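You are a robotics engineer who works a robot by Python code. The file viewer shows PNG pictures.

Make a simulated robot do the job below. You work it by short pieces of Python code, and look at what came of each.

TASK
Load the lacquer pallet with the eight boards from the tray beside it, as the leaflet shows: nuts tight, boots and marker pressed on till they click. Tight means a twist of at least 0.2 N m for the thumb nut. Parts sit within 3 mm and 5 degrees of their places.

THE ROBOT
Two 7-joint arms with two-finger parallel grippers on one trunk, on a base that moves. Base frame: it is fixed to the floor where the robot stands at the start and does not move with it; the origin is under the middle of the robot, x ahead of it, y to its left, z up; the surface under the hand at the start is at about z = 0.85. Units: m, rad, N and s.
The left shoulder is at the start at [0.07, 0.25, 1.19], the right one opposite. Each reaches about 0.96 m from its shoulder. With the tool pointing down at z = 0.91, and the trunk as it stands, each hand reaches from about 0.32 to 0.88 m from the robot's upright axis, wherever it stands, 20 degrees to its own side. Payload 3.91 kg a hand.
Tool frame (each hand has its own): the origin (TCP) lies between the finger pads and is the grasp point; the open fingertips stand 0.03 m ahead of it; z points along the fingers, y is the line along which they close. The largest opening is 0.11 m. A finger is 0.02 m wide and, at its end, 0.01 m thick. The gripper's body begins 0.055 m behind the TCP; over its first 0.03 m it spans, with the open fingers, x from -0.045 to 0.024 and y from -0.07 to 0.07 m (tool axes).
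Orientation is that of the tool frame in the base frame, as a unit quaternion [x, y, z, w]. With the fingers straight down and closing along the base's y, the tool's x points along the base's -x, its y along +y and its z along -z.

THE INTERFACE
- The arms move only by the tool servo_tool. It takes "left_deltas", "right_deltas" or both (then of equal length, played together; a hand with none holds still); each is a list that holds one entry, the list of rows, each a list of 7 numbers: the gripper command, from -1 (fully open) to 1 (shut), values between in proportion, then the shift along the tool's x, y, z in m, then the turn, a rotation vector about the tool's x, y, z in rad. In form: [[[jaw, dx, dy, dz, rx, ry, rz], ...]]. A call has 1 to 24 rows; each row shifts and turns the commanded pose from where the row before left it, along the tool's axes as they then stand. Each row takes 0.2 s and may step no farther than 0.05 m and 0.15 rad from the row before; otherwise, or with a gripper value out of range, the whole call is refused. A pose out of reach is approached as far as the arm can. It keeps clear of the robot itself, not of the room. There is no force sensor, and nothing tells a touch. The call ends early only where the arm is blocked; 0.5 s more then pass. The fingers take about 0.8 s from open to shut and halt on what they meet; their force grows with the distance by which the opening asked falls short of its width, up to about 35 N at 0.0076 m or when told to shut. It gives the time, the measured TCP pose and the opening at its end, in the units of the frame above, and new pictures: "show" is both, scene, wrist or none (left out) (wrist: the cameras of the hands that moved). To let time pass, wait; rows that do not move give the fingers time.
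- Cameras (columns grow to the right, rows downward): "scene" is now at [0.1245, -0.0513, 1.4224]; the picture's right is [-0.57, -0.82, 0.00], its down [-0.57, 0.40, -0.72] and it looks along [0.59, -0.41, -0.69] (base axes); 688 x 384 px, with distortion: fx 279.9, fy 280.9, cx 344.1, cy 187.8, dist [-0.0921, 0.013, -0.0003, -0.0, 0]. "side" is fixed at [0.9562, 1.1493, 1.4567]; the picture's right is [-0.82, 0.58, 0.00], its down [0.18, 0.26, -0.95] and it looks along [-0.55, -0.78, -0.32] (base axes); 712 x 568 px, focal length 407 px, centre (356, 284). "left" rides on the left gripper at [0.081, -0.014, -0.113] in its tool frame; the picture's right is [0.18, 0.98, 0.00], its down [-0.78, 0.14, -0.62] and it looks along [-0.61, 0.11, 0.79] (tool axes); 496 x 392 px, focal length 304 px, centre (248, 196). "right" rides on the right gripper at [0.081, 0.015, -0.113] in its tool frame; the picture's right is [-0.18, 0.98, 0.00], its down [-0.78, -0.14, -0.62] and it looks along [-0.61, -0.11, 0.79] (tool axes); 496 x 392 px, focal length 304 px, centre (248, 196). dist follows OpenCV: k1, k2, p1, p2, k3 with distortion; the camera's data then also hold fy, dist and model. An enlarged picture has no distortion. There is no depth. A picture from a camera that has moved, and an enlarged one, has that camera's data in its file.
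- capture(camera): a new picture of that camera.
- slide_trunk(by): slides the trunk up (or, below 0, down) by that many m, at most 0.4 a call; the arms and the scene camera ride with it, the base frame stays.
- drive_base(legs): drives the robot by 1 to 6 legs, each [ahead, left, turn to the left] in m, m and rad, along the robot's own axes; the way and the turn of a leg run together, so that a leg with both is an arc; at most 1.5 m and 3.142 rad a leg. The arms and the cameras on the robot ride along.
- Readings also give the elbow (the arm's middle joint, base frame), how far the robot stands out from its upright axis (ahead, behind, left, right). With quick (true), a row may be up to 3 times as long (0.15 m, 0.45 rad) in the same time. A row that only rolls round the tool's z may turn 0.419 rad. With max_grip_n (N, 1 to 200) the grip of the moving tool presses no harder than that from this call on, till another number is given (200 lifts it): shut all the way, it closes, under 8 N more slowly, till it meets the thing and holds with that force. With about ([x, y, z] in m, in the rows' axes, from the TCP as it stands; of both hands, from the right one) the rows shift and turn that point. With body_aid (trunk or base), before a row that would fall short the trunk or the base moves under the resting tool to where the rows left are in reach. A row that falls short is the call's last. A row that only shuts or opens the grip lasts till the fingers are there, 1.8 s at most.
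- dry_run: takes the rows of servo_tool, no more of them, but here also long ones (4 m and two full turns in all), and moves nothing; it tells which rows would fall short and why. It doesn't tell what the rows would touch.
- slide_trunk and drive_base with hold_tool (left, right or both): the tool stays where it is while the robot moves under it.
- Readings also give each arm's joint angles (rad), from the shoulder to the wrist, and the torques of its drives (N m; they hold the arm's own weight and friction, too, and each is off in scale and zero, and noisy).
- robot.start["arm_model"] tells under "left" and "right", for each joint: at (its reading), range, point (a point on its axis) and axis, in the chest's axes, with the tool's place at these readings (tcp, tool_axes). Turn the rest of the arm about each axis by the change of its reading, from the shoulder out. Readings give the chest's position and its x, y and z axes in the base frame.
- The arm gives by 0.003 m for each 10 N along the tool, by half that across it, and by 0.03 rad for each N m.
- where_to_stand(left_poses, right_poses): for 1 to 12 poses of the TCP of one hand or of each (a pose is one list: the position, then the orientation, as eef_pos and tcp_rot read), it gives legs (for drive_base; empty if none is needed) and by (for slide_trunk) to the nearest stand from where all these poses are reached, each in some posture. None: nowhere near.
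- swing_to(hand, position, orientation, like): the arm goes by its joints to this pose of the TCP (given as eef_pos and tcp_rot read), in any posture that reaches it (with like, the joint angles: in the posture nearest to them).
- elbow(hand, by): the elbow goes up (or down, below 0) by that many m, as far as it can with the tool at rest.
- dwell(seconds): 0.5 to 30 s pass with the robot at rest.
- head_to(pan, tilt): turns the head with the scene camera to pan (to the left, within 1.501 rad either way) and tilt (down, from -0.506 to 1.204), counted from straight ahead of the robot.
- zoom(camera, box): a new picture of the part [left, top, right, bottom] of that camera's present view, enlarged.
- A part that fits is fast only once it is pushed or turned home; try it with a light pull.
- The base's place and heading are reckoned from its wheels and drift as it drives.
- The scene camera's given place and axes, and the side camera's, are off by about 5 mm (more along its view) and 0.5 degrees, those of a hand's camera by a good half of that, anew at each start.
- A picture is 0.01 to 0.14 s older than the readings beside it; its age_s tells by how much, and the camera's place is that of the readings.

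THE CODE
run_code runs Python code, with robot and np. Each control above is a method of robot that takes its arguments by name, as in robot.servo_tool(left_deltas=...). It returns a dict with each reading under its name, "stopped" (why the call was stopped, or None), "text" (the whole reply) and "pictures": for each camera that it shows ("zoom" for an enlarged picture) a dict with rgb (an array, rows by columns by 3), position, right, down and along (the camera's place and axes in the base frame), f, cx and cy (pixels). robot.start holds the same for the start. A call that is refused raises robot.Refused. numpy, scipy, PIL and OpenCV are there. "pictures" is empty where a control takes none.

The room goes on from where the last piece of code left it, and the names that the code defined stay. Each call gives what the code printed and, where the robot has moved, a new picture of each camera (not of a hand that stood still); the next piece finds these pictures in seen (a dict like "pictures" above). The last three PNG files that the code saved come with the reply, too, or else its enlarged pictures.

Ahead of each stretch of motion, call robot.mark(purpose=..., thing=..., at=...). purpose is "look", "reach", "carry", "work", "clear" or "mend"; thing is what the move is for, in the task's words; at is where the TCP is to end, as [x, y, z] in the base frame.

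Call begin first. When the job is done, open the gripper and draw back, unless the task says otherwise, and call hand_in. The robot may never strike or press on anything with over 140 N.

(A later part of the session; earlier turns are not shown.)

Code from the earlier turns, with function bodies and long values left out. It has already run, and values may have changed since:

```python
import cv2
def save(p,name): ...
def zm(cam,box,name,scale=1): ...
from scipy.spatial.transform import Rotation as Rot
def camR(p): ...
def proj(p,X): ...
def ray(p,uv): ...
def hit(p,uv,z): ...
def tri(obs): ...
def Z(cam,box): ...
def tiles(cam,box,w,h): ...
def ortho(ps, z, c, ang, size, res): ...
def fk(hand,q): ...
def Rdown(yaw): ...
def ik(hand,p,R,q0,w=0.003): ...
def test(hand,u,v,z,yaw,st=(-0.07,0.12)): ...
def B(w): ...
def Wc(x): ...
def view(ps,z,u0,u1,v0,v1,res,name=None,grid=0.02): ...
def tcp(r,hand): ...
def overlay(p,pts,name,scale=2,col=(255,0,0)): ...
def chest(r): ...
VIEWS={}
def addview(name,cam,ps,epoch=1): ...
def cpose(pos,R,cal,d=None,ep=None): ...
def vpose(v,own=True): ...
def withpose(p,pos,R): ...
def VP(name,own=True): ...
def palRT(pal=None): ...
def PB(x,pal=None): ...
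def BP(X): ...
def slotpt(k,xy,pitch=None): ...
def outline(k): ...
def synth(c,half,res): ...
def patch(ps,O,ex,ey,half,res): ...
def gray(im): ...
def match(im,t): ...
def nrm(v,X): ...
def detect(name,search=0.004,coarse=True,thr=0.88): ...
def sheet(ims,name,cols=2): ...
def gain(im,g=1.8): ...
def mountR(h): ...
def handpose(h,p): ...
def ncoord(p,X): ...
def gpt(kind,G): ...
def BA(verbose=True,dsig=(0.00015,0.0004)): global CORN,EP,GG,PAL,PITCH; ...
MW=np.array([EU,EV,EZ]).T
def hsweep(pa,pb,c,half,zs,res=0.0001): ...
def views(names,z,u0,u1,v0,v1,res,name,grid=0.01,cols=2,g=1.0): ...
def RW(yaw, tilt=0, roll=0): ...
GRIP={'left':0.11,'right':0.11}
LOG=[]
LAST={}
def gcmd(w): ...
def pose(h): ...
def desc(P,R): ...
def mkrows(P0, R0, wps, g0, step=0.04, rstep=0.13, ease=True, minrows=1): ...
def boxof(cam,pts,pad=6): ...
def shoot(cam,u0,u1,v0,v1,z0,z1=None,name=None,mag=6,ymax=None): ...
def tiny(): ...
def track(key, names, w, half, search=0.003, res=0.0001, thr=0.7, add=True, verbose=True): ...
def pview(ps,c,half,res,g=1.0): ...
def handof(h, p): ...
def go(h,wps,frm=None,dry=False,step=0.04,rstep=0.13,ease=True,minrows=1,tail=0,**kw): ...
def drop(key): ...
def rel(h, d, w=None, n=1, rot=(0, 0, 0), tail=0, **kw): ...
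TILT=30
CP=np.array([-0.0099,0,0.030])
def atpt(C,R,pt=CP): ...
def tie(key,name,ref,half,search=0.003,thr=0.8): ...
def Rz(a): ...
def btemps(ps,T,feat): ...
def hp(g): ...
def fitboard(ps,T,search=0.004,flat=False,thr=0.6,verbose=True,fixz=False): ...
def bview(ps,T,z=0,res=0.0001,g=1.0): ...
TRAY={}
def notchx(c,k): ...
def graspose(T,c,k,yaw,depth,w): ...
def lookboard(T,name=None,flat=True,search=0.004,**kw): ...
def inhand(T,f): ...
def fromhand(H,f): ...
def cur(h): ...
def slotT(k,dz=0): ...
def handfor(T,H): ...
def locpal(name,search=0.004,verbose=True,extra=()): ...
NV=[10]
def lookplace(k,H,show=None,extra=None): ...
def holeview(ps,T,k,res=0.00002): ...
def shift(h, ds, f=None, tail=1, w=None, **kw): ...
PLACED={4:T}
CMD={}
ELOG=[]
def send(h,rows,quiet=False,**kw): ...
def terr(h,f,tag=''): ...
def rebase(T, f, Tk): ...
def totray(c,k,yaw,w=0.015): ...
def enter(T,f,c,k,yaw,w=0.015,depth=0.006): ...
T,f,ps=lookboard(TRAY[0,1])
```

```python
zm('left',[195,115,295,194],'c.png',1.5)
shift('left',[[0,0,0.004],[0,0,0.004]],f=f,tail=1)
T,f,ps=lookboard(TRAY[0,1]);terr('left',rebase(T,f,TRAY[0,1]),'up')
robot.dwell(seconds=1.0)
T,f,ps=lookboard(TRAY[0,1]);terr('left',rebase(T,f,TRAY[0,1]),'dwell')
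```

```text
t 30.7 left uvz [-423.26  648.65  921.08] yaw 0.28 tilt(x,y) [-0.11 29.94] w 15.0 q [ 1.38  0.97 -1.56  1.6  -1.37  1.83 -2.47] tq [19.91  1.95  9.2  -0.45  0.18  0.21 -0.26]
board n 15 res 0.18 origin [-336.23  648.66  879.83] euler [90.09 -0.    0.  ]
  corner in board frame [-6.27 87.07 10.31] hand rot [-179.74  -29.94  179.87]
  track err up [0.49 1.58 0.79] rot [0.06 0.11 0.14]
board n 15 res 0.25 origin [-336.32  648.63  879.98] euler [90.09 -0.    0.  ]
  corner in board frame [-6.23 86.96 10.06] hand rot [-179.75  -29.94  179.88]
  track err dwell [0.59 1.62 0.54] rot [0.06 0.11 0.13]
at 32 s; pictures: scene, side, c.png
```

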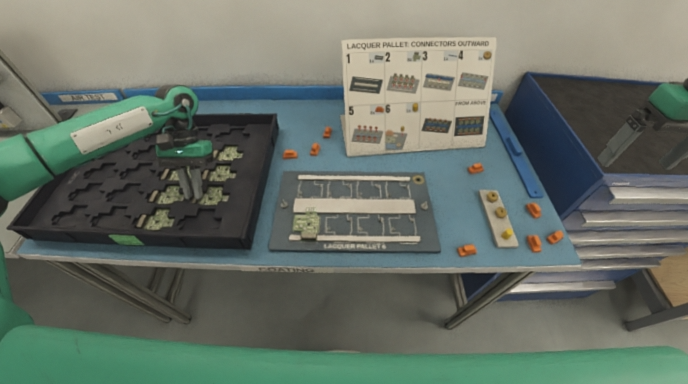

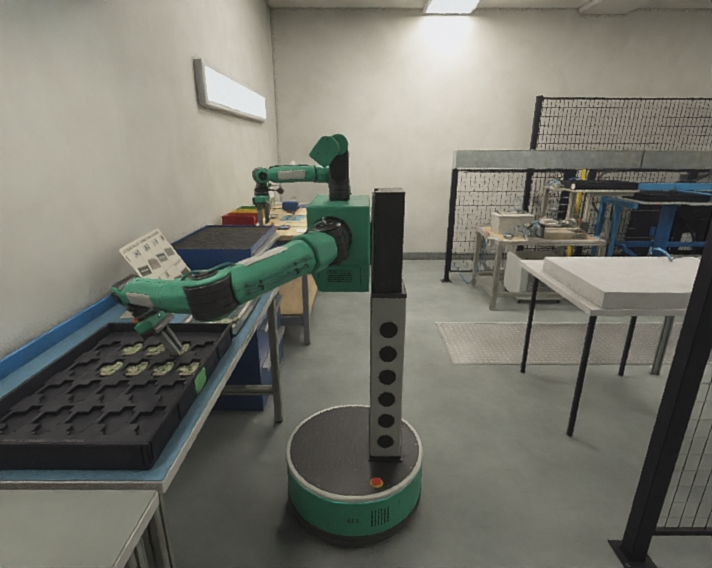

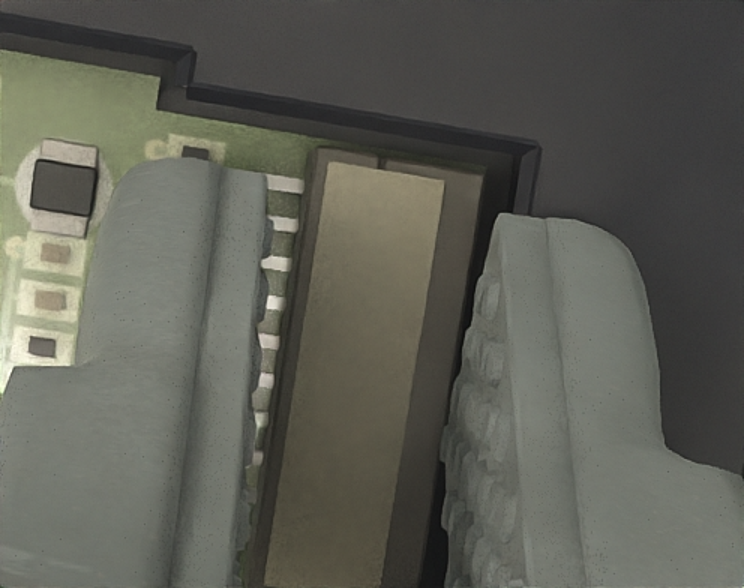

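```python
def pocketgap(ps,T):
    im=gray(patch(ps,T[1]+T[0]@[-0.02,0.03,0.0095],T[0][:,0],T[0][:,1],(0.015,0.03),0.0001));return im
sheet([bview(ps,T,0.0093,g=1.6)],'a.png',1)
shift('left',[[-0.0012,0,0.0005],[0,0,0],[0,0,-0.0035],[0,0,-0.0037]],f=f,tail=1)
T,f,ps=lookboard(TRAY[0,1]);terr('left',rebase(T,f,TRAY[0,1]),'in')
```

```text
t 32.8 left uvz [-424.89  649.29  913.38] yaw 0.27 tilt(x,y) [-0.05 29.87] w 15.0 q [ 1.37  0.97 -1.57  1.59 -1.38  1.82 -2.48] tq [20.    1.7   9.1  -0.64  0.25  0.26 -0.29]
board n 15 res 0.18 origin [-336.58  648.33  877.94] euler [90.07 -0.    0.  ]
  corner in board frame [-5.29 88.32  4.5 ] hand rot [-179.77  -29.88  179.94]
  track err in [0.39 2.54 1.69] rot [0.13 0.05 0.13]
at 33 s; pictures: scene, left, side, a.png
```

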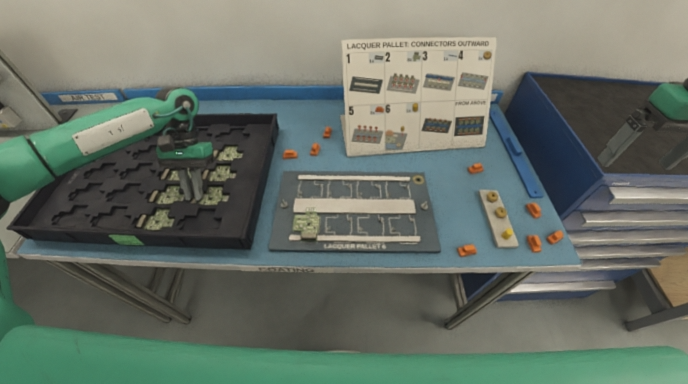

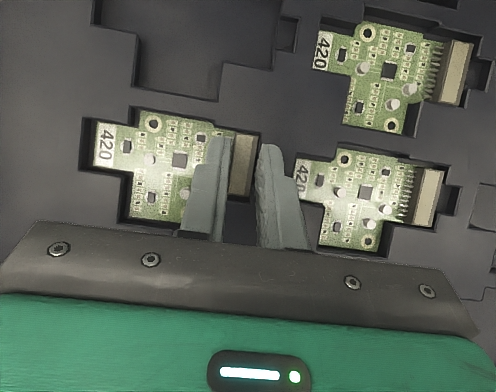

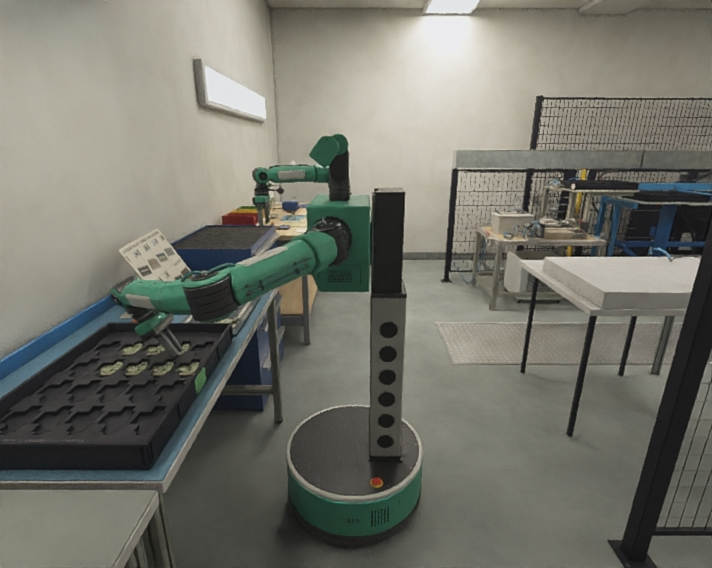

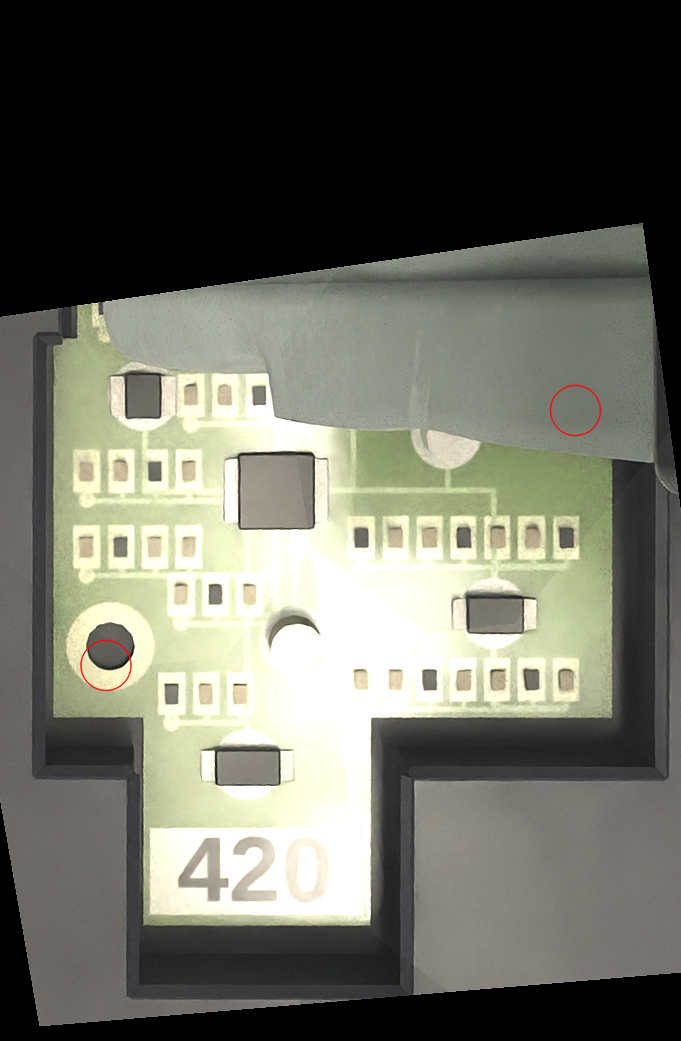

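```python
def grab(T,f,k,yaw):
    C=T[0].T@(f[0]+f[1]@CP-T[1]);dz=min(0,0.0033-C[2]);w=GRIP['left']
    rows=([[gcmd(w)]+[float(x) for x in f[1].T@[0,0,dz]]+[0,0,0]] if dz<-0.0005 else [])+[[1,0,0,0,0,0,0]]
    robot.mark(purpose="carry",thing="board to its place on the pallet",at=list(B(handfor(slotT(k),inhand(T,f))[0])))
    GRIP['left']=0;r=send('left',rows,max_grip_n=25)
    T,f,ps=lookboard(T,flat=False);return T,f,inhand(T,f)
def carry(H,k,yaw,bias,dz=0.0105):
    P,R=CMD['left'];P0=Wc(P);pe,Re=handfor(slotT(k,dz),H);pe=pe-bias
    mid=(P0+pe)/2;mid[0]=min(mid[0],-0.26);mid[2]=0.985
    wps=[(P0+[0,0,0.025],R,0),(P0+[0.02,0,0.06],RW(yaw+(90-yaw)*0.1,TILT),0),(mid,RW(yaw+(90-yaw)*0.55,TILT),0),(pe+[-0.003,0,0.035],Re,0),(pe+[0,0,0.008],Re,0),(pe,Re,0)]
    rows=mkrows(P,R,wps,0);d=robot.dry_run(left_deltas=[rows[:24]])['text']
    if 'every row' not in d: print(d);return
    go('left',wps,frm=(P,R),tail=2)
    T,f,ps=lookplace(k,H);terr('left',f,'phover');return T,f,ps
T,f,H=grab(T,f,5,0)
if 0.009<LAST['left']['left_grip_width']<0.0135:
    k=5;T,f,ps=carry(H,k,0,np.array([-0.0008,0.002,0.0015]))
    robot.dwell(seconds=0.8);T,f,ps=lookplace(k,H);terr('left',f,'dwell')
tiny()
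```

```text
t 33.6 left uvz [-424.41  649.81  913.48] yaw 0.22 tilt(x,y) [-0.05 29.89] w 12.1 q [ 1.36  0.97 -1.57  1.59 -1.38  1.82 -2.48] tq [19.65  1.52  8.64 -0.47  0.09 -0.02 -0.23]
board n 15 res 0.16 origin [-335.82  649.21  879.12] euler [90.06 -0.29 -0.1 ]
  corner in board frame [-5.66 88.59  3.59] hand rot [-179.75  -30.19  179.83]
t 37.3 left uvz [-75.99 547.21 910.81] yaw 90.33 tilt(x,y) [-0.03 30.15] w 12.1 q [ 1.36  0.66 -1.67  2.18 -1.83  0.95 -0.01] tq [19.61 -0.2   8.89  1.25  0.01 -0.57 -0.3 ]
L15 offset [0. 0.] corners 12
  locpal n 12 med res 0.47 max 1.15 d [-0.2  -0.26  0.41] [ 0.007  0.001 -0.012]
board n 15 res 0.14 origin [-75.32 635.82 876.59] euler [-179.85    0.01    0.01]
  hole-pin (slot axes) mm [-0.93  1.24  9.42]
  hole-pin (slot axes) mm [-0.98  1.33  9.42]
  tab z 9.42 connector z 9.43
  track err phover [0.52 0.61 0.54] rot [0.11 0.04 0.11]
L16 offset [0. 0.] corners 12
  locpal n 12 med res 0.42 max 1.03 d [-0.23 -0.35  0.42] [ 0.012 -0.002 -0.018]
board n 15 res 0.11 origin [-75.35 635.77 876.91] euler [-179.89    0.01    0.02]
  hole-pin (slot axes) mm [-0.88  1.31  9.75]
  hole-pin (slot axes) mm [-0.91  1.36  9.75]
  tab z 9.74 connector z 9.76
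  track err dwell [0.42 0.56 0.85] rot [0.12 0.05 0.07]
at 38 s; pictures: scene, left, side, t.png
```

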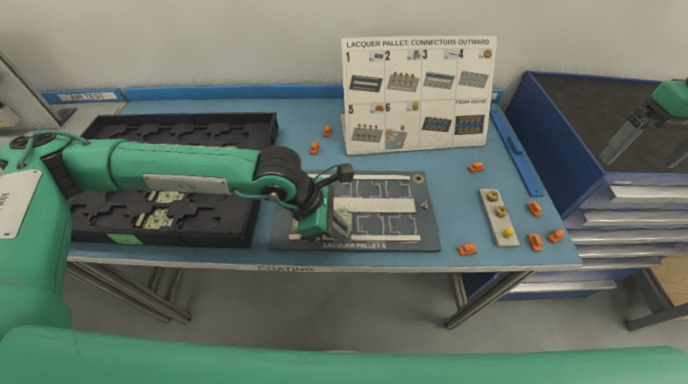

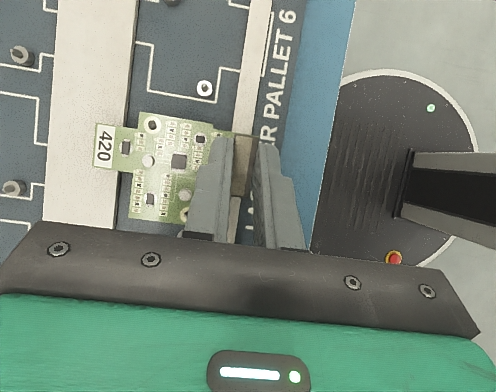

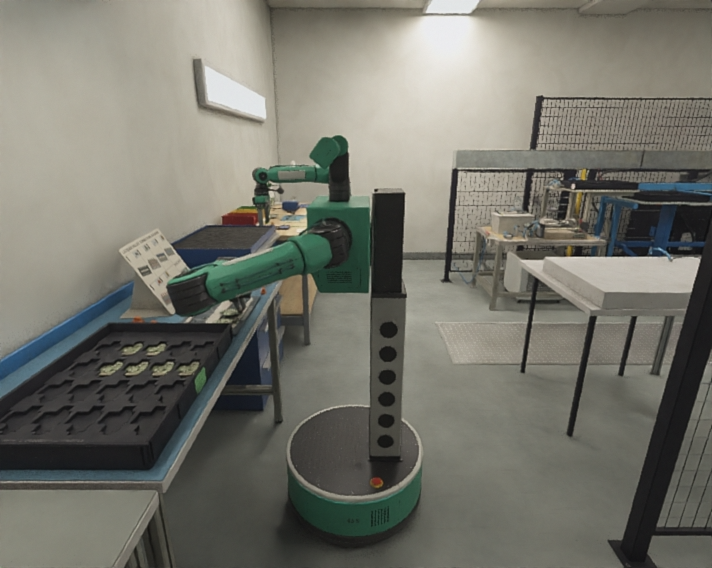

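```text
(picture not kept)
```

```python
def offs(T,k):
    S=slotT(k);c=np.array([0,0.05,0]);d=Wc(T[1]+T[0]@c-S[1]-S[0]@c);a=Rot.from_matrix(T[0]@S[0].T).as_rotvec()[2];return d,np.degrees(a)
def stepdown(T,f,k,H,z,gain_=1.0,n=2):
    d,a=offs(T,k);dz=z-d[2];lat=-d[:2]*gain_
    ds=[[lat[0],lat[1],dz*0.3]]+[[0,0,dz*0.7/(n-1)]]*(n-1)
    shift('left',ds,f=f,tail=1)
    T,f,ps=lookplace(k,H);terr('left',f,'down');return T,f,ps
T,f,ps=stepdown(T,f,k,H,0.0068,0.8);sheet(holeview(ps,T,k),'a.png')
```

```text
t 38.9 left uvz [-77.4  549.87 908.84] yaw 90.24 tilt(x,y) [-0. 30.] w 12.1 q [ 1.36  0.66 -1.68  2.17 -1.84  0.95 -0.02] tq [18.93 -0.53  8.7   0.86 -0.15 -0.69 -0.27]
L17 offset [0. 0.] corners 11
  locpal n 11 med res 0.24 max 1.34 d [-1.84  0.77 -0.55] [-0.001  0.017  0.037]
board n 15 res 0.15 origin [-76.63 636.51 873.7 ] euler [-179.87   -0.11    0.1 ]
  hole-pin (slot axes) mm [0.38 0.55 6.54]
  hole-pin (slot axes) mm [0.34 0.63 6.67]
  tab z 6.52 connector z 6.66
  track err down [-0.05  0.25  0.55] rot [0.13 0.17 0.08]
at 39 s; pictures: scene, left, side, a.png
```

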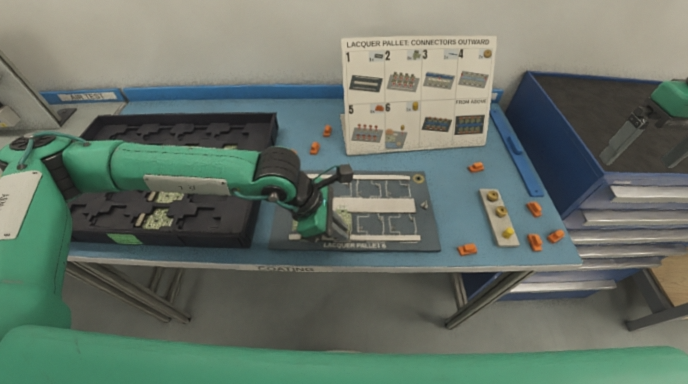

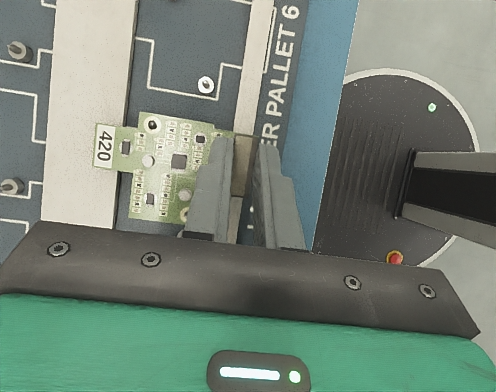

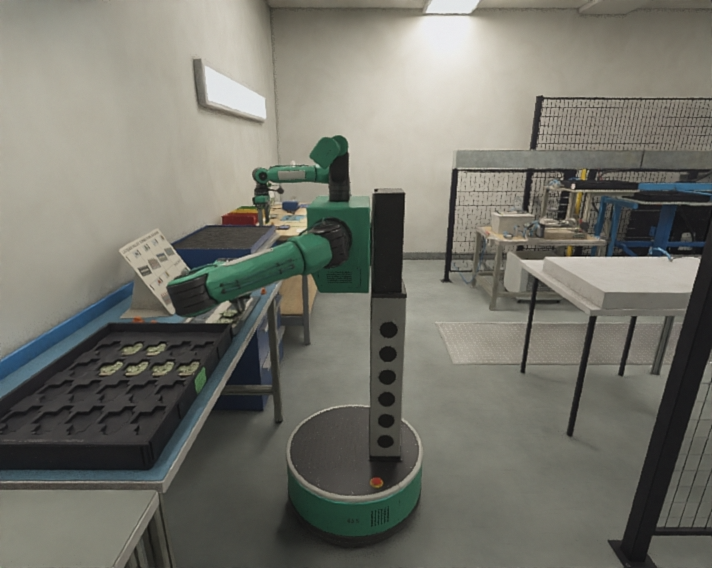

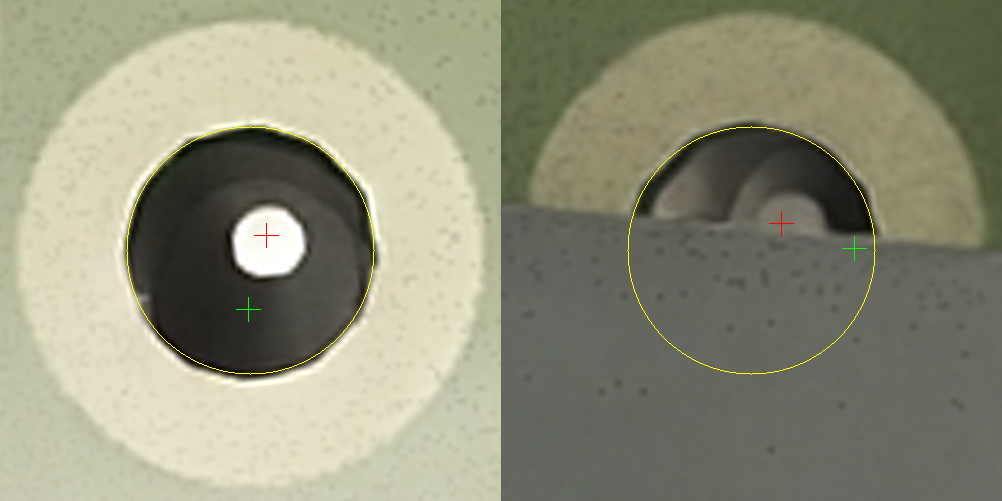

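```python
def graspose(T,c,k,yaw,depth,w):
    by=Rot.from_matrix(MW.T@T[0]).as_euler('ZYX',degrees=True)[0]-90
    R=RW(yaw+by,TILT);s=1 if yaw==0 else -1
    C=T[1]+T[0]@[notchx(c,k)+s*0.003,0.0883,0.0093-depth]
    return Wc(C-R@CP),R
def totray(c,k,yaw,bias,w=0.0155):
    P,R=CMD['left'];P0=Wc(P);pe,Re=graspose(TRAY[c,k],c,k,yaw,-0.003,w);pe=pe-bias
    robot.mark(purpose="reach",thing="next board in the tray",at=list(B(pe-[0,0,0.01])))
    mid=(P0+pe)/2;mid[2]=0.975;mid[0]=min(mid[0],P0[0]-0.06)
    wps=[(P0+[0,0,0.02],R,w),(P0+[-0.03,0,0.058],RW(90+(yaw-90)*0.12,TILT),w),(mid,RW(90+(yaw-90)*0.55,TILT),w),(pe+[0.002,0,0.035],Re,w),(pe+[0,0,0.012],Re,w)]
    rows=mkrows(P,R,wps,w);rows+=[[gcmd(w)]+[float(x) for x in Re.T@[0,0,-dz]]+[0,0,0] for dz in(0.006,0.004,0.002,0)]
    d=robot.dry_run(left_deltas=[rows[:24]])['text']
    if 'every row' not in d: print(d);return
    send('left',rows)
    T,f,ps=lookboard(TRAY[c,k]);terr('left',rebase(T,f,TRAY[c,k]),'hover');print('  want x %.2f'%((notchx(c,k)+(0.003 if yaw==0 else -0.003))*1000))
    return T,f
def seat(T,f,k,H):
    T,f,ps=stepdown(T,f,k,H,0.0004,0.8,n=3);d,a=offs(T,k)
    if d[2]>0.0013 or np.linalg.norm(d[:2])>0.001: print('NOT SEATED');return T,f,ps,False
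    robot.mark(purpose="clear",thing="board on the pallet",at=list(f[0]))
    shift('left',[[0,0,0]],f=f,w=0.0155,tail=2)
    T,f,ps=lookplace(k,H);d,a=offs(T,k);PLACED[k]=T
    return T,f,ps,bool(d[2]<0.0009)
T,f,ps,ok=seat(T,f,k,H)
if ok: T,f=totray(1,0,0,np.array([-0.001,0.002,0.0017]))
tiny()
```

```text
t 40.0 left uvz [-76.4  548.99 902.45] yaw 90.28 tilt(x,y) [-0.09 30.07] w 12.1 q [ 1.35  0.66 -1.68  2.16 -1.84  0.94 -0.03] tq [18.07  0.79  8.    0.33 -0.1  -0.47 -0.28]
L18 offset [0. 0.] corners 11
  locpal n 11 med res 0.24 max 1.12 d [-0.39 -0.03 -0.33] [ 0.001 -0.001 -0.049]
board n 15 res 0.19 origin [-75.78 637.29 867.39] euler [-179.89   -0.1     0.05]
  hole-pin (slot axes) mm [-0.45 -0.22  0.21]
  hole-pin (slot axes) mm [-0.49 -0.16  0.31]
  tab z 0.21 connector z 0.28
  track err down [0.43 0.6  0.59] rot [0.05 0.11 0.03]
t 40.7 left uvz [-75.02 548.79 900.94] yaw 90.12 tilt(x,y) [-0.12 30.11] w 15.8 q [ 1.35  0.66 -1.68  2.16 -1.84  0.94 -0.03] tq [19.35 -0.49  8.77  1.22 -0.09 -0.62 -0.24]
L19 offset [0. 0.] corners 11
  locpal n 11 med res 0.21 max 1.61 d [1.16 1.29 0.17] [0.009 0.005 0.071]
board n 14 res 0.15 origin [-76.   637.59 867.35] euler [-179.97    0.07    0.13]
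  hole-pin (slot axes) mm [-0.18 -0.49  0.29]
  hole-pin (slot axes) mm [-0.18 -0.49  0.28]
  tab z 0.21 connector z 0.38
t 45.5 left uvz [-531.44  575.43  919.14] yaw 0.36 tilt(x,y) [ 0.09 29.88] w 15.8 q [ 1.35  1.26 -1.57  1.72 -1.42  1.83 -2.64] tq [15.29  2.58  9.19 -0.66  0.18  0.32 -0.22]
board n 14 res 0.19 origin [-444.3   578.47  877.92] euler [90.04 -0.   -0.  ]
  corner in board frame [-9.33 87.05 10.28] hand rot [-179.74  -29.88 -179.89]
  track err hover [ 0.16  0.47 -0.3 ] rot [ 0.12 -0.1   0.3 ]
  want x -7.86
at 46 s; pictures: scene, left, side, t.png
```

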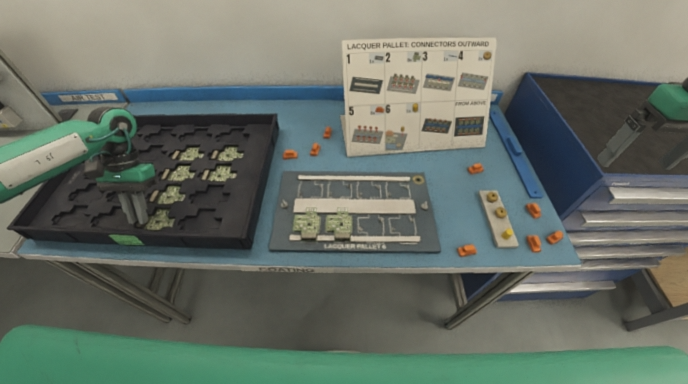

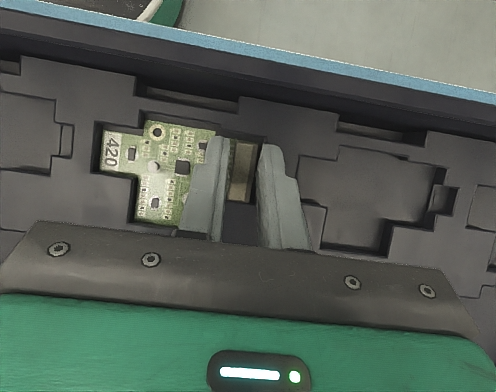

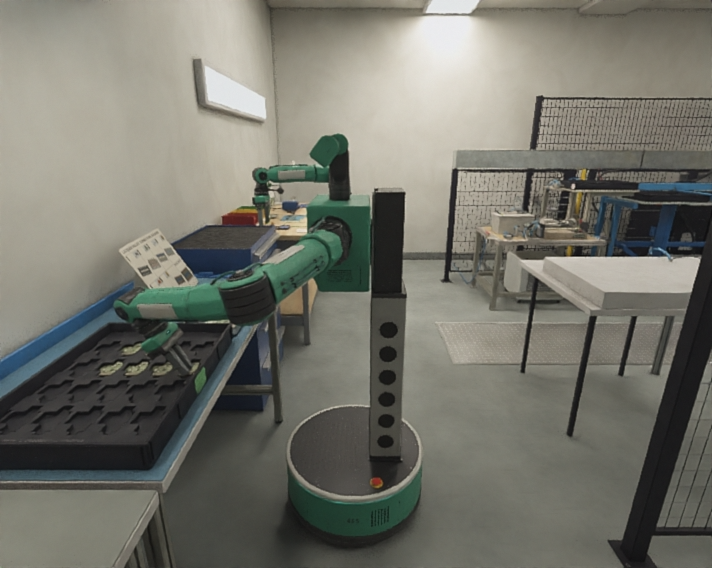

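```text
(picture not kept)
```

```python
def cornerin(T,f): return T[0].T@(f[0]+f[1]@CP-T[1])
def enter(T,f,c,k,yaw):
    want=np.array([notchx(c,k)+(0.003 if yaw==0 else -0.003),0.0883,0.0033])
    for it in range(3):
        C=cornerin(T,f);e=want-C;lat=Wc(T[0]@[e[0],e[1],0])*0.9
        if abs(e[1])<0.0007 and abs(e[0])<0.0013: break
        dz=min(0,0.0095-C[2])
        shift('left',[[lat[0],lat[1],dz*0.5],[0,0,dz*0.5]] if dz<-0.001 else [[lat[0],lat[1],dz]],f=f,quiet=True)
        T,f,ps=lookboard(TRAY[c,k],verbose=False)
    C=cornerin(T,f);e=want-C;lat=Wc(T[0]@[e[0],e[1],0])*0.6
    shift('left',[[lat[0],lat[1],e[2]*0.3],[0,0,e[2]*0.35],[0,0,e[2]*0.35]],f=f)
    T,f,ps=lookboard(TRAY[c,k]);terr('left',rebase(T,f,TRAY[c,k]),'in')
    return T,f,bool(cornerin(T,f)[2]<0.0052)
BIAS=np.array([0.0002,0.0006,0.0005])
def pickcarry(T,f,c,row,yaw,k):
    T,f,ok=enter(T,f,c,row,yaw)
    if not ok: print('NOT IN');return T,f,None,None
    T,f,H=grab(T,f,k,yaw)
    if not 0.009<LAST['left']['left_grip_width']<0.0135: print('BAD GRIP');return T,f,None,None
    T,f,ps=carry(H,k,yaw,BIAS);return T,f,ps,inhand(T,f)
k=6;T,f,ps,H=pickcarry(T,f,1,0,0,k);tiny()
```

```text
  corner in board frame [-7.38 87.87 10.59] hand rot [-179.81  -29.95 -179.84]
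t 47.0 left uvz [-534.47  577.68  912.33] yaw 0.27 tilt(x,y) [ 0.11 29.94] w 15.8 q [ 1.34  1.25 -1.58  1.71 -1.43  1.82 -2.65] tq [14.99  3.06  9.09 -0.84  0.15  0.29 -0.27]
board n 15 res 0.21 origin [-445.97  579.43  878.33] euler [90. -0. -0.]
  corner in board frame [-8.15 88.41  3.06] hand rot [-179.79  -29.94 -179.87]
  track err in [0.19 0.68 0.54] rot [ 0.07 -0.11  0.21]
t 48.1 left uvz [-533.87  575.9   912.87] yaw 0.22 tilt(x,y) [ 0.11 29.74] w 12.2 q [ 1.34  1.25 -1.57  1.71 -1.43  1.82 -2.65] tq [14.95  2.86  8.95 -1.    0.21  0.42 -0.3 ]
board n 15 res 0.13 origin [-445.2   577.9   878.95] euler [90.04 -0.45 -0.13]
  corner in board frame [-8.19 88.58  3.23] hand rot [-179.82  -30.19  179.98]
t 52.9 left uvz [ -1.83 547.24 912.09] yaw 90.11 tilt(x,y) [ 0.35 30.27] w 12.2 q [ 1.4   0.45 -1.71  2.08 -1.88  0.93  0.12] tq [20.74 -0.77  9.36  0.89 -0.08 -0.67 -0.28]
L20 offset [0. 0.] corners 12
  locpal n 12 med res 0.44 max 1.50 d [ 0.44 -1.54  0.58] [ 0.005  0.007 -0.008]
board n 15 res 0.18 origin [ -2.62 637.31 878.77] euler [179.93   0.08  -0.16]
  hole-pin (slot axes) mm [ 0.62 -0.12 11.51]
  hole-pin (slot axes) mm [ 0.67 -0.21 11.37]
  tab z 11.57 connector z 11.34
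  track err phover [-0.25  0.5   1.35] rot [ 0.37 -0.09 -0.11]
at 53 s; pictures: scene, left, side, t.png
```

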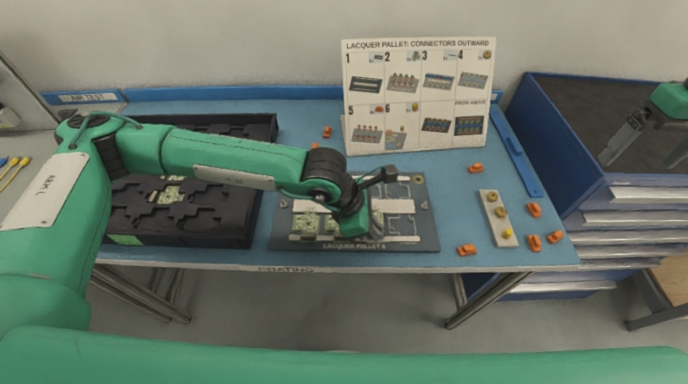

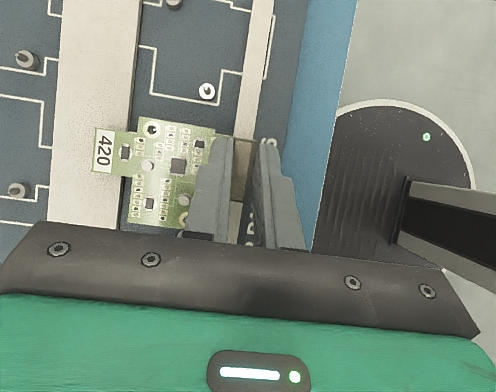

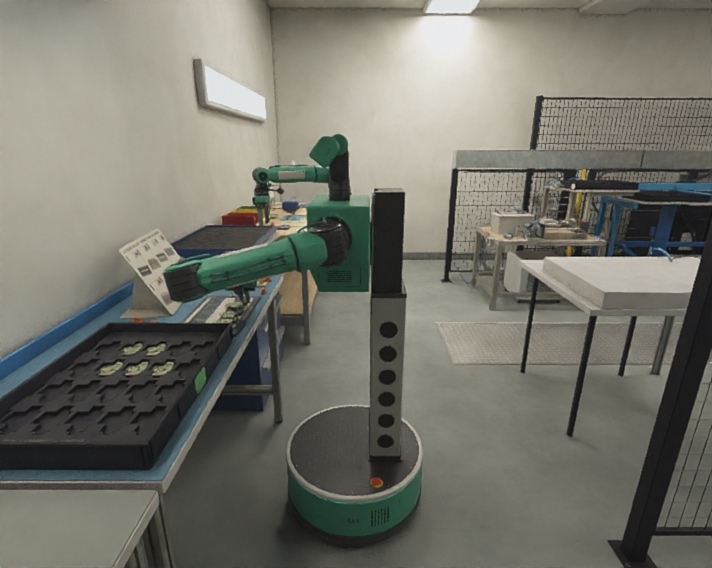

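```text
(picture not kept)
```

```python
def place(T,f,k,H):
    T,f,ps=stepdown(T,f,k,H,0.0068,0.7)
    for it in range(2):
        d,a=offs(T,k)
        if np.linalg.norm(d[:2])+abs(np.radians(a))*0.027<0.0012: break
        T,f,ps=stepdown(T,f,k,H,min(d[2],0.0068),0.8)
    else: print('NOT ALIGNED');return T,f,ps,False
    return seat(T,f,k,H)
T,f,ps,ok=place(T,f,k,H)
if ok: T,f=totray(1,1,0,BIAS)
tiny()
```

```text
t 53.7 left uvz [ -0.43 548.69 907.89] yaw 90.01 tilt(x,y) [ 0.37 30.25] w 12.2 q [ 1.39  0.45 -1.72  2.07 -1.89  0.93  0.12] tq [20.5  -1.23  9.24  0.68 -0.21 -0.7  -0.23]
L21 offset [0. 0.] corners 11
  locpal n 11 med res 0.20 max 1.48 d [-0.22  0.28 -0.83] [0.005 0.012 0.05 ]
board n 15 res 0.18 origin [ -2.28 637.16 873.2 ] euler [179.89   0.07  -0.23]
  hole-pin (slot axes) mm [0.3  0.04 5.9 ]
  hole-pin (slot axes) mm [ 0.37 -0.08  5.74]
  tab z 5.99 connector z 5.67
  track err down [-0.4   0.49  0.38] rot [ 0.38 -0.07 -0.15]
t 54.6 left uvz [ -0.22 548.49 902.64] yaw 90.13 tilt(x,y) [ 0.27 30.14] w 12.2 q [ 1.38  0.45 -1.72  2.06 -1.9   0.92  0.12] tq [20.73 -0.94  9.15  0.31 -0.39 -0.63 -0.25]
L22 offset [0. 0.] corners 11
  locpal n 11 med res 0.27 max 1.29 d [ 0.41  0.05 -0.27] [-0.007  0.008  0.008]
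board n 14 res 0.17 origin [ -2.43 637.59 868.32] euler [179.98   0.02  -0.06]
  hole-pin (slot axes) mm [ 0.39 -0.42  1.11]
  hole-pin (slot axes) mm [ 0.41 -0.46  1.06]
  tab z 1.14 connector z 1.05
  track err down [-0.61  1.02  1.12] rot [ 0.29  0.03 -0.07]
t 55.4 left uvz [ -0.34 548.49 902.86] yaw 90.14 tilt(x,y) [ 0.22 30.08] w 15.8 q [ 1.38  0.45 -1.72  2.06 -1.9   0.92  0.12] tq [20.8  -1.51  9.09  0.94 -0.15 -0.65 -0.27]
L23 offset [0. 0.] corners 11
  locpal n 11 med res 0.28 max 1.51 d [ 0.39 -0.06 -0.52] [-0.007  0.009  0.004]
board n 14 res 0.16 origin [ -2.46 637.56 867.33] euler [-179.94   -0.29    0.08]
  hole-pin (slot axes) mm [ 0.36 -0.42  0.09]
  hole-pin (slot axes) mm [ 0.35 -0.4   0.36]
  tab z 0.13 connector z 0.24
t 60.7 left uvz [-535.54  649.16  921.7 ] yaw 0.31 tilt(x,y) [ 0.29 29.88] w 15.8 q [ 1.42  1.1  -1.62  1.47 -1.42  1.85 -2.73] tq [19.43  2.31  9.22 -1.28  0.13  0.41 -0.3 ]
board n 15 res 0.14 origin [-447.47  649.43  878.88] euler [90. -0.  0.]
  corner in board frame [-6.63 87.87 11.87] hand rot [-179.86  -29.88 -179.65]
  track err hover [0.43 0.57 0.08] rot [ 0.13 -0.3   0.23]
  want x -6.60
at 61 s; pictures: scene, left, side, t.png
```

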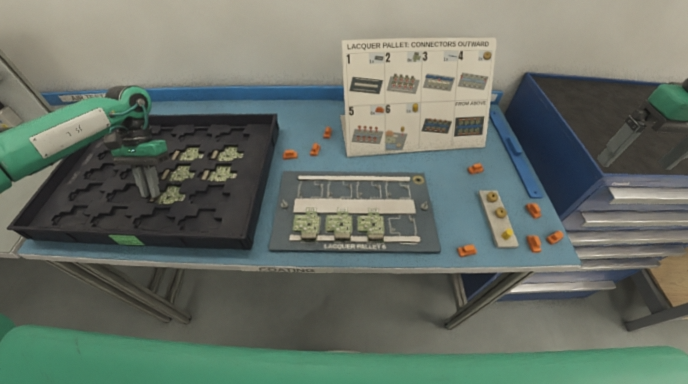

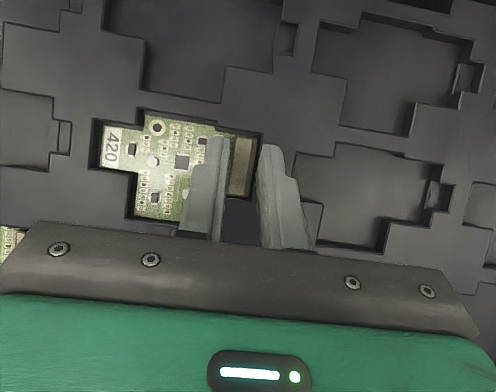

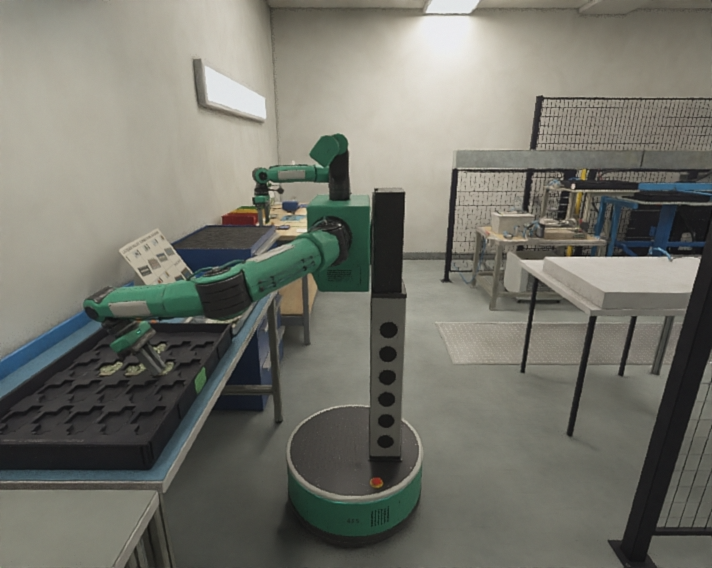

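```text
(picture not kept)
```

```python
def quad(sx,sy,n=61):
    im=np.zeros((n,n),np.float32);x=np.arange(n)-n//2;X,Y=np.meshgrid(x,-x)
    return cv2.GaussianBlur((np.clip(0.5-sx*X,0,1)*np.clip(0.5-sy*Y,0,1)).astype(np.float32)*255,(0,0),1.5)
def ringT(n=301):
    x=(np.arange(n)-n//2)*0.1;X,Y=np.meshgrid(x,x);r=np.hypot(X,Y);return cv2.GaussianBlur(((r>10.5)&(r<13.2)).astype(np.float32)*255,(0,0),1.5)
XF={}
for sx in(-1,1):
    for y,sy in((0.020,1),(-0.020,-1),(0.0945,1),(0.0825,-1),(-0.0945,-1),(-0.0825,1)): XF['rail',sx,y]=[np.array([sx*0.148,y,0.006]),quad(sx,sy)]
XF['ring']=[np.array([0.170,0.091,0]),ringT()]
def findx(ps,key,search=0.003,thr=0.9):
    c,tm=XF[key];R,t=palRT();h=(tm.shape[0]//2)*0.0001;O=PB(c)
    if (O-ps[0]['position'])@ps[0]['along']<0.05: return None
    im=patch(ps,O,R[:,0],R[:,1],(h+search,h+search),0.0001)
    if im.max()==0 or (im.max(2)==0).mean()>0.02: return None
    g=gray(im) if key!='ring' else im[...,0].astype(np.float32)-im[...,2]
    o,s=match(g,tm);return c+np.r_[o*0.0001,0] if s>thr else None
for key in XF:
    got=[(n,findx(VP(n),key,0.004)) for n in('L1','L2','R0','S1','L11','L15','L20')];got=[(n,g) for n,g in got if g is not None]
    print(key,[(n,(g[:2]*1000).round(1).tolist()) for n,g in got])
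    if got: XF[key][0]=np.median([g for n,g in got],0)
def extra(name):
    ps=VP(name);out=[]
    for key in XF:
        g=findx(ps,key)
        if g is not None: out.append((PB(XF[key][0]),nrm(VIEWS[name],PB(g))))
    return out
tiny()
```

```text
('rail', -1, 0.02) [('L1', [-145.7, 19.9]), ('L2', [-145.9, 19.8]), ('R0', [-145.8, 20.0]), ('S1', [-145.9, 19.7]), ('L11', [-145.9, 19.7])]
('rail', -1, -0.02) [('L1', [-145.8, -19.8]), ('L2', [-145.9, -20.0]), ('R0', [-145.8, -19.8]), ('S1', [-145.9, -20.2]), ('L11', [-145.9, -19.9])]
('rail', -1, 0.0945) [('L1', [-145.7, 93.9]), ('L2', [-146.0, 93.8]), ('S1', [-146.0, 93.8])]
('rail', -1, 0.0825) [('L1', [-145.7, 82.2]), ('L2', [-146.0, 82.1]), ('S1', [-145.9, 81.8])]
('rail', -1, -0.0945) [('S1', [-145.8, -94.2]), ('L11', [-146.0, -93.9])]
('rail', -1, -0.0825) [('R0', [-145.8, -82.1]), ('S1', [-145.8, -82.3])]
('rail', 1, 0.02) [('L1', [146.0, 19.9]), ('R0', [146.2, 19.9]), ('S1', [146.1, 19.7])]
('rail', 1, -0.02) [('R0', [146.4, -20.1]), ('S1', [146.0, -20.2])]
('rail', 1, 0.0945) [('L1', [146.1, 93.9]), ('R0', [146.4, 93.8]), ('S1', [145.8, 93.6])]
('rail', 1, 0.0825) [('L1', [146.0, 82.1]), ('R0', [146.5, 82.0]), ('S1', [145.7, 81.8])]
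('rail', 1, -0.0945) [('S1', [146.0, -94.4])]
('rail', 1, -0.0825) [('S1', [146.0, -82.5])]
ring [('L1', [170.3, 90.1]), ('R0', [170.3, 90.1]), ('S1', [170.1, 90.0])]
at 61 s; pictures: t.png
```

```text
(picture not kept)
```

```python
for key in XF:
    if key!='ring':
        y=key[2];XF[key][0]=np.array([key[1]*0.14595,np.sign(y)*{0.02:0.0199,0.0945:0.0939,0.0825:0.0821}[abs(y)],0.006])
XF['ring'][0]=np.array([0.1702,0.0901,0])
_lp=lookplace
def lookplace(k,H,show=None): return _lp(k,H,show,extra)
k=7;T,f,ps,H=pickcarry(T,f,1,1,0,k)
sheet(holeview(ps,T,k),'a.png')
```

```text
t 61.6 left uvz [-535.45  650.03  912.87] yaw 0.26 tilt(x,y) [ 0.26 30.02] w 15.8 q [ 1.4   1.09 -1.62  1.46 -1.42  1.84 -2.74] tq [18.95  1.82  8.99 -1.16  0.08  0.26 -0.26]
board n 15 res 0.16 origin [-447.11  650.37  878.29] euler [89.95 -0.    0.  ]
  corner in board frame [-6.86 88.16  3.65] hand rot [-179.85  -30.02 -179.69]
  track err in [0.47 0.45 0.41] rot [-0.02 -0.27  0.17]
t 62.6 left uvz [-535.35  648.9   912.86] yaw 0.23 tilt(x,y) [ 0.24 29.67] w 12.0 q [ 1.4   1.09 -1.62  1.46 -1.42  1.84 -2.74] tq [18.59  1.62  8.88 -1.26  0.2   0.38 -0.29]
board n 15 res 0.19 origin [-446.61  649.44  878.46] euler [89.95 -0.49 -0.01]
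  corner in board frame [-6.83 88.58  3.51] hand rot [-179.85  -30.16 -179.73]
t 67.8 left uvz [ 69.83 548.2  914.45] yaw 90.14 tilt(x,y) [ 0.65 30.14] w 12.0 q [ 1.45  0.26 -1.75  1.95 -1.88  0.9   0.22] tq [21.36 -1.23  9.66  0.33 -0.14 -0.69 -0.31]
L24 offset [0. 0.] corners 4
  locpal n 8 med res 0.47 max 2.93 d [ 0.26 -0.67 -1.45] [-0.006  0.012  0.017]
board n 15 res 0.20 origin [ 69.83 637.78 879.09] euler [179.9   -0.09  -0.36]
  hole-pin (slot axes) mm [ 2.28 -0.54 11.65]
  hole-pin (slot axes) mm [ 2.34 -0.65 11.55]
  tab z 11.84 connector z 11.34
  track err phover [-1.93  0.92  1.4 ] rot [ 0.43  0.01 -0.16]
at 68 s; pictures: scene, left, side, a.png
```

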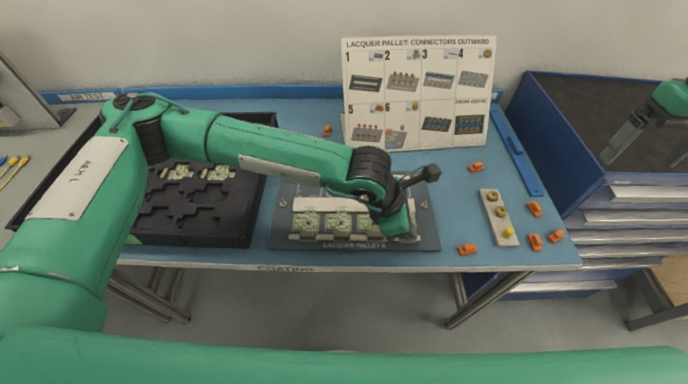

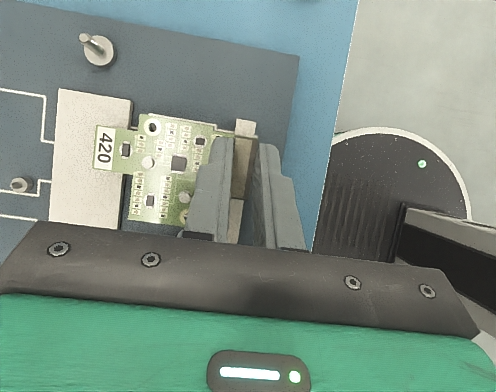

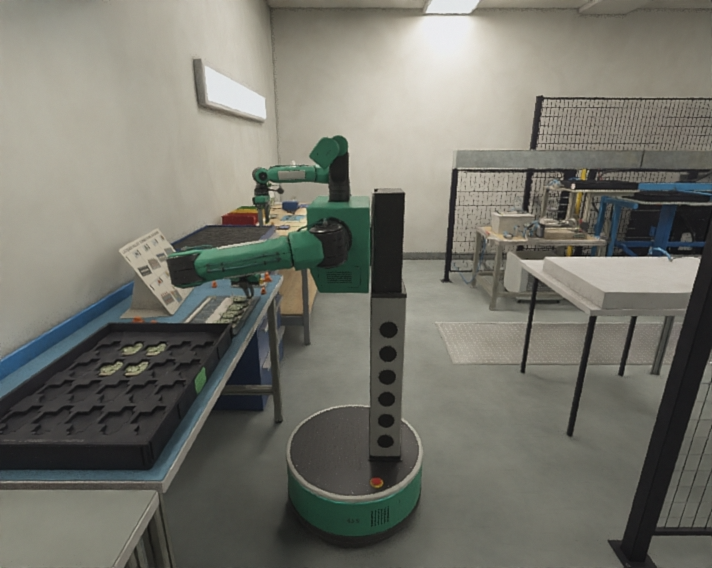

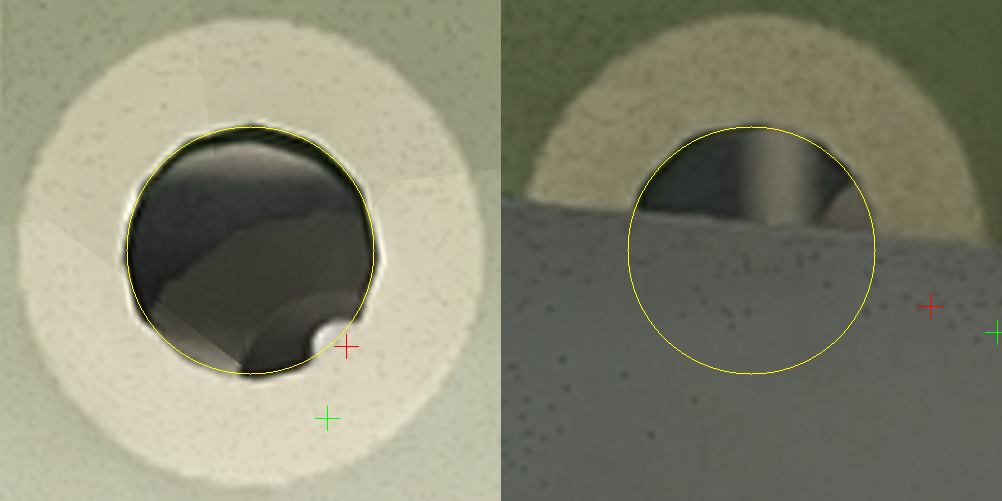

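```python
T,f,ps,ok=place(T,f,k,H)
VIEWS['L%d'%NV[0]]['ps']+=tiles('left',[40,0,140,79],83,66);STUDVIEW='L%d'%NV[0]
if ok: T,f=totray(0,2,180,BIAS)
tiny()
```

```text
t 68.7 left uvz [ 72.63 549.39 908.14] yaw 90.09 tilt(x,y) [ 0.65 30.17] w 12.0 q [ 1.44  0.25 -1.75  1.94 -1.89  0.9   0.22] tq [21.27 -1.18  9.69  0.48 -0.2  -0.72 -0.27]
L25 offset [0. 0.] corners 4
  locpal n 8 med res 0.59 max 3.38 d [-0.91  0.17 -0.44] [-0.002  0.016  0.028]
board n 15 res 0.15 origin [ 72.68 637.52 873.72] euler [179.86  -0.03  -0.29]
  hole-pin (slot axes) mm [-0.53 -0.25  6.35]
  hole-pin (slot axes) mm [-0.46 -0.4   6.23]
  tab z 6.49 connector z 6.08
  track err down [-0.78  1.09  0.9 ] rot [ 0.43 -0.02 -0.2 ]
t 69.7 left uvz [ 72.12 548.45 902.75] yaw 90.23 tilt(x,y) [ 0.59 30.18] w 12.0 q [ 1.44  0.25 -1.76  1.94 -1.9   0.9   0.22] tq [21.7  -2.47  9.46  0.94  0.07 -0.72 -0.27]
L26 offset [0. 0.] corners 5
  locpal n 9 med res 0.47 max 3.18 d [-0.67 -0.36 -0.28] [-0.011  0.014 -0.027]
board n 15 res 0.13 origin [ 72.34 637.08 868.38] euler [179.95   0.03  -0.25]
  hole-pin (slot axes) mm [-0.25  0.14  1.05]
  hole-pin (slot axes) mm [-0.22  0.07  0.91]
  tab z 1.17 connector z 0.81
  track err down [-0.59  0.99  1.56] rot [ 0.37 -0.04 -0.12]
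t 70.4 left uvz [ 72.15 548.4  902.88] yaw 90.19 tilt(x,y) [ 0.56 30.11] w 15.8 q [ 1.44  0.25 -1.76  1.94 -1.9   0.9   0.22] tq [21.28 -1.22  9.63  0.1  -0.14 -0.63 -0.28]
L27 offset [0. 0.] corners 5
  locpal n 9 med res 0.41 max 3.05 d [-1.24 -0.37 -0.31] [-0.009  0.017  0.014]
board n 14 res 0.13 origin [ 72.49 636.77 867.36] euler [-179.97   -0.05    0.18]
  hole-pin (slot axes) mm [-0.46  0.42  0.28]
  hole-pin (slot axes) mm [-0.46  0.42  0.41]
  tab z 0.21 connector z 0.46
t 75.3 left uvz [-424.22  703.85  922.63] yaw 179.87 tilt(x,y) [-0.12 30.16] w 15.8 q [ 1.46  1.23 -1.72  2.04 -2.17  1.04  1.02] tq [14.58  0.43  9.42 -0.26 -0.5  -0.32 -0.23]
board n 13 res 0.26 origin [-335.56  720.28  878.54] euler [89.89 -0.    0.  ]
  corner in board frame [-10.09  88.56  13.18] hand rot [  0.06 -30.16 179.85]
  track err hover [-0.15  1.67  1.36] rot [ 0.16 -0.12 -0.08]
  want x -11.19
at 75 s; pictures: scene, left, side, t.png
```

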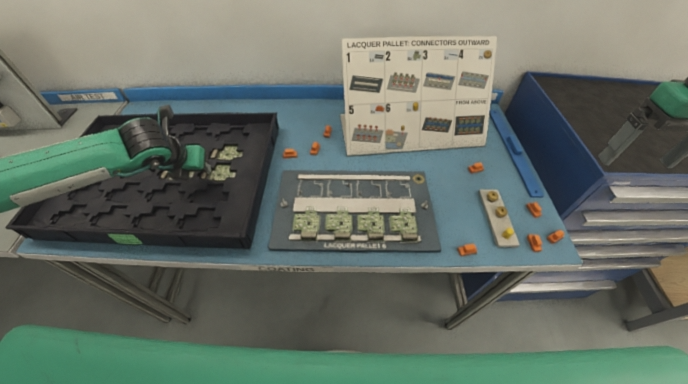

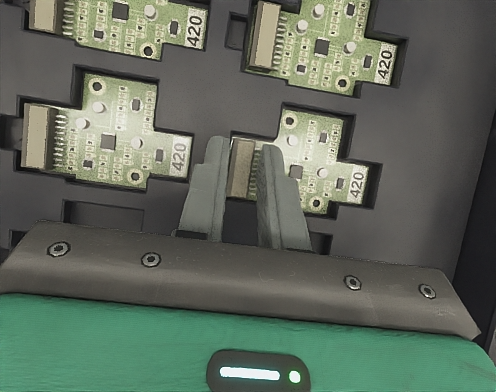

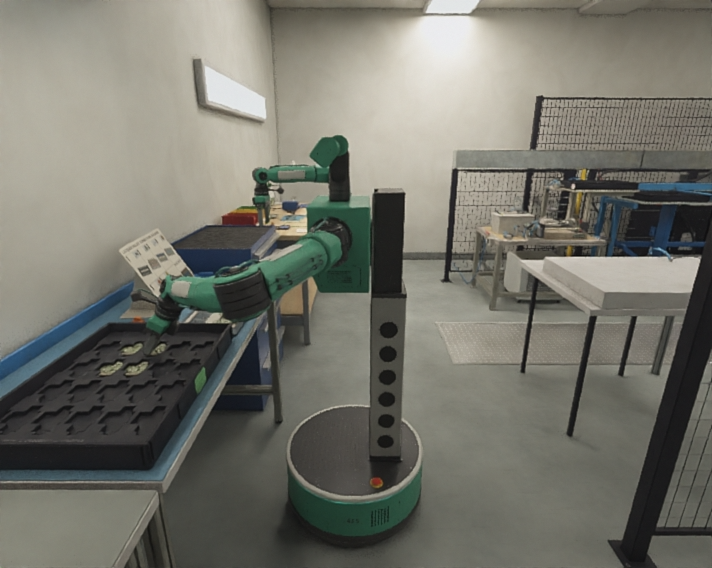

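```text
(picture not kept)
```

```python
k=0;T,f,ps,H=pickcarry(T,f,0,2,180,k)
if ps: sheet(holeview(ps,T,k),'a.png')
```

```text
t 76.2 left uvz [-425.05  703.73  912.34] yaw 179.86 tilt(x,y) [-0.07 30.05] w 15.8 q [ 1.44  1.23 -1.72  2.03 -2.2   1.02  1.03] tq [15.34  0.95  9.32 -0.25 -0.48 -0.43 -0.2 ]
board n 13 res 0.26 origin [-336.8   720.45  878.26] euler [89.91  0.    0.  ]
  corner in board frame [-10.4   88.18   3.16] hand rot [ -0.01 -30.06 179.92]
  track err in [0.13 2.09 1.23] rot [ 0.05 -0.07 -0.1 ]
t 76.9 left uvz [-423.55  703.15  913.24] yaw 179.85 tilt(x,y) [-0.2  30.23] w 11.9 q [ 1.44  1.23 -1.72  2.03 -2.19  1.03  1.03] tq [15.71  0.69  9.45 -0.34 -0.37 -0.31 -0.31]
board n 13 res 0.15 origin [-335.08  719.93  879.56] euler [89.91 -0.18  0.02]
  corner in board frame [-10.35  88.33   2.78] hand rot [  0.06 -30.06 179.74]
t 80.6 left uvz [-167.38  726.95  912.9 ] yaw 90.14 tilt(x,y) [-0.22 30.  ] w 11.9 q [ 1.42  0.72 -1.64  1.68 -1.37  0.99 -0.7 ] tq [23.45  0.48  9.85 -0.21  0.19 -0.54 -0.21]
L28 offset [0. 0.] corners 9
  locpal n 13 med res 0.73 max 4.09 d [-0.11  0.28 -1.13] [0.023 0.002 0.022]
board n 13 res 0.21 origin [-150.51  638.21  877.94] euler [ 0.27 -0.03  0.01]
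  hole-pin (slot axes) mm [-0.38  1.06 10.75]
  hole-pin (slot axes) mm [-0.48  1.26 10.78]
  tab z 10.76 connector z 10.77
  track err phover [-0.23  1.75  0.9 ] rot [-0.01  0.07  0.19]
at 81 s; pictures: scene, left, side, a.png
```

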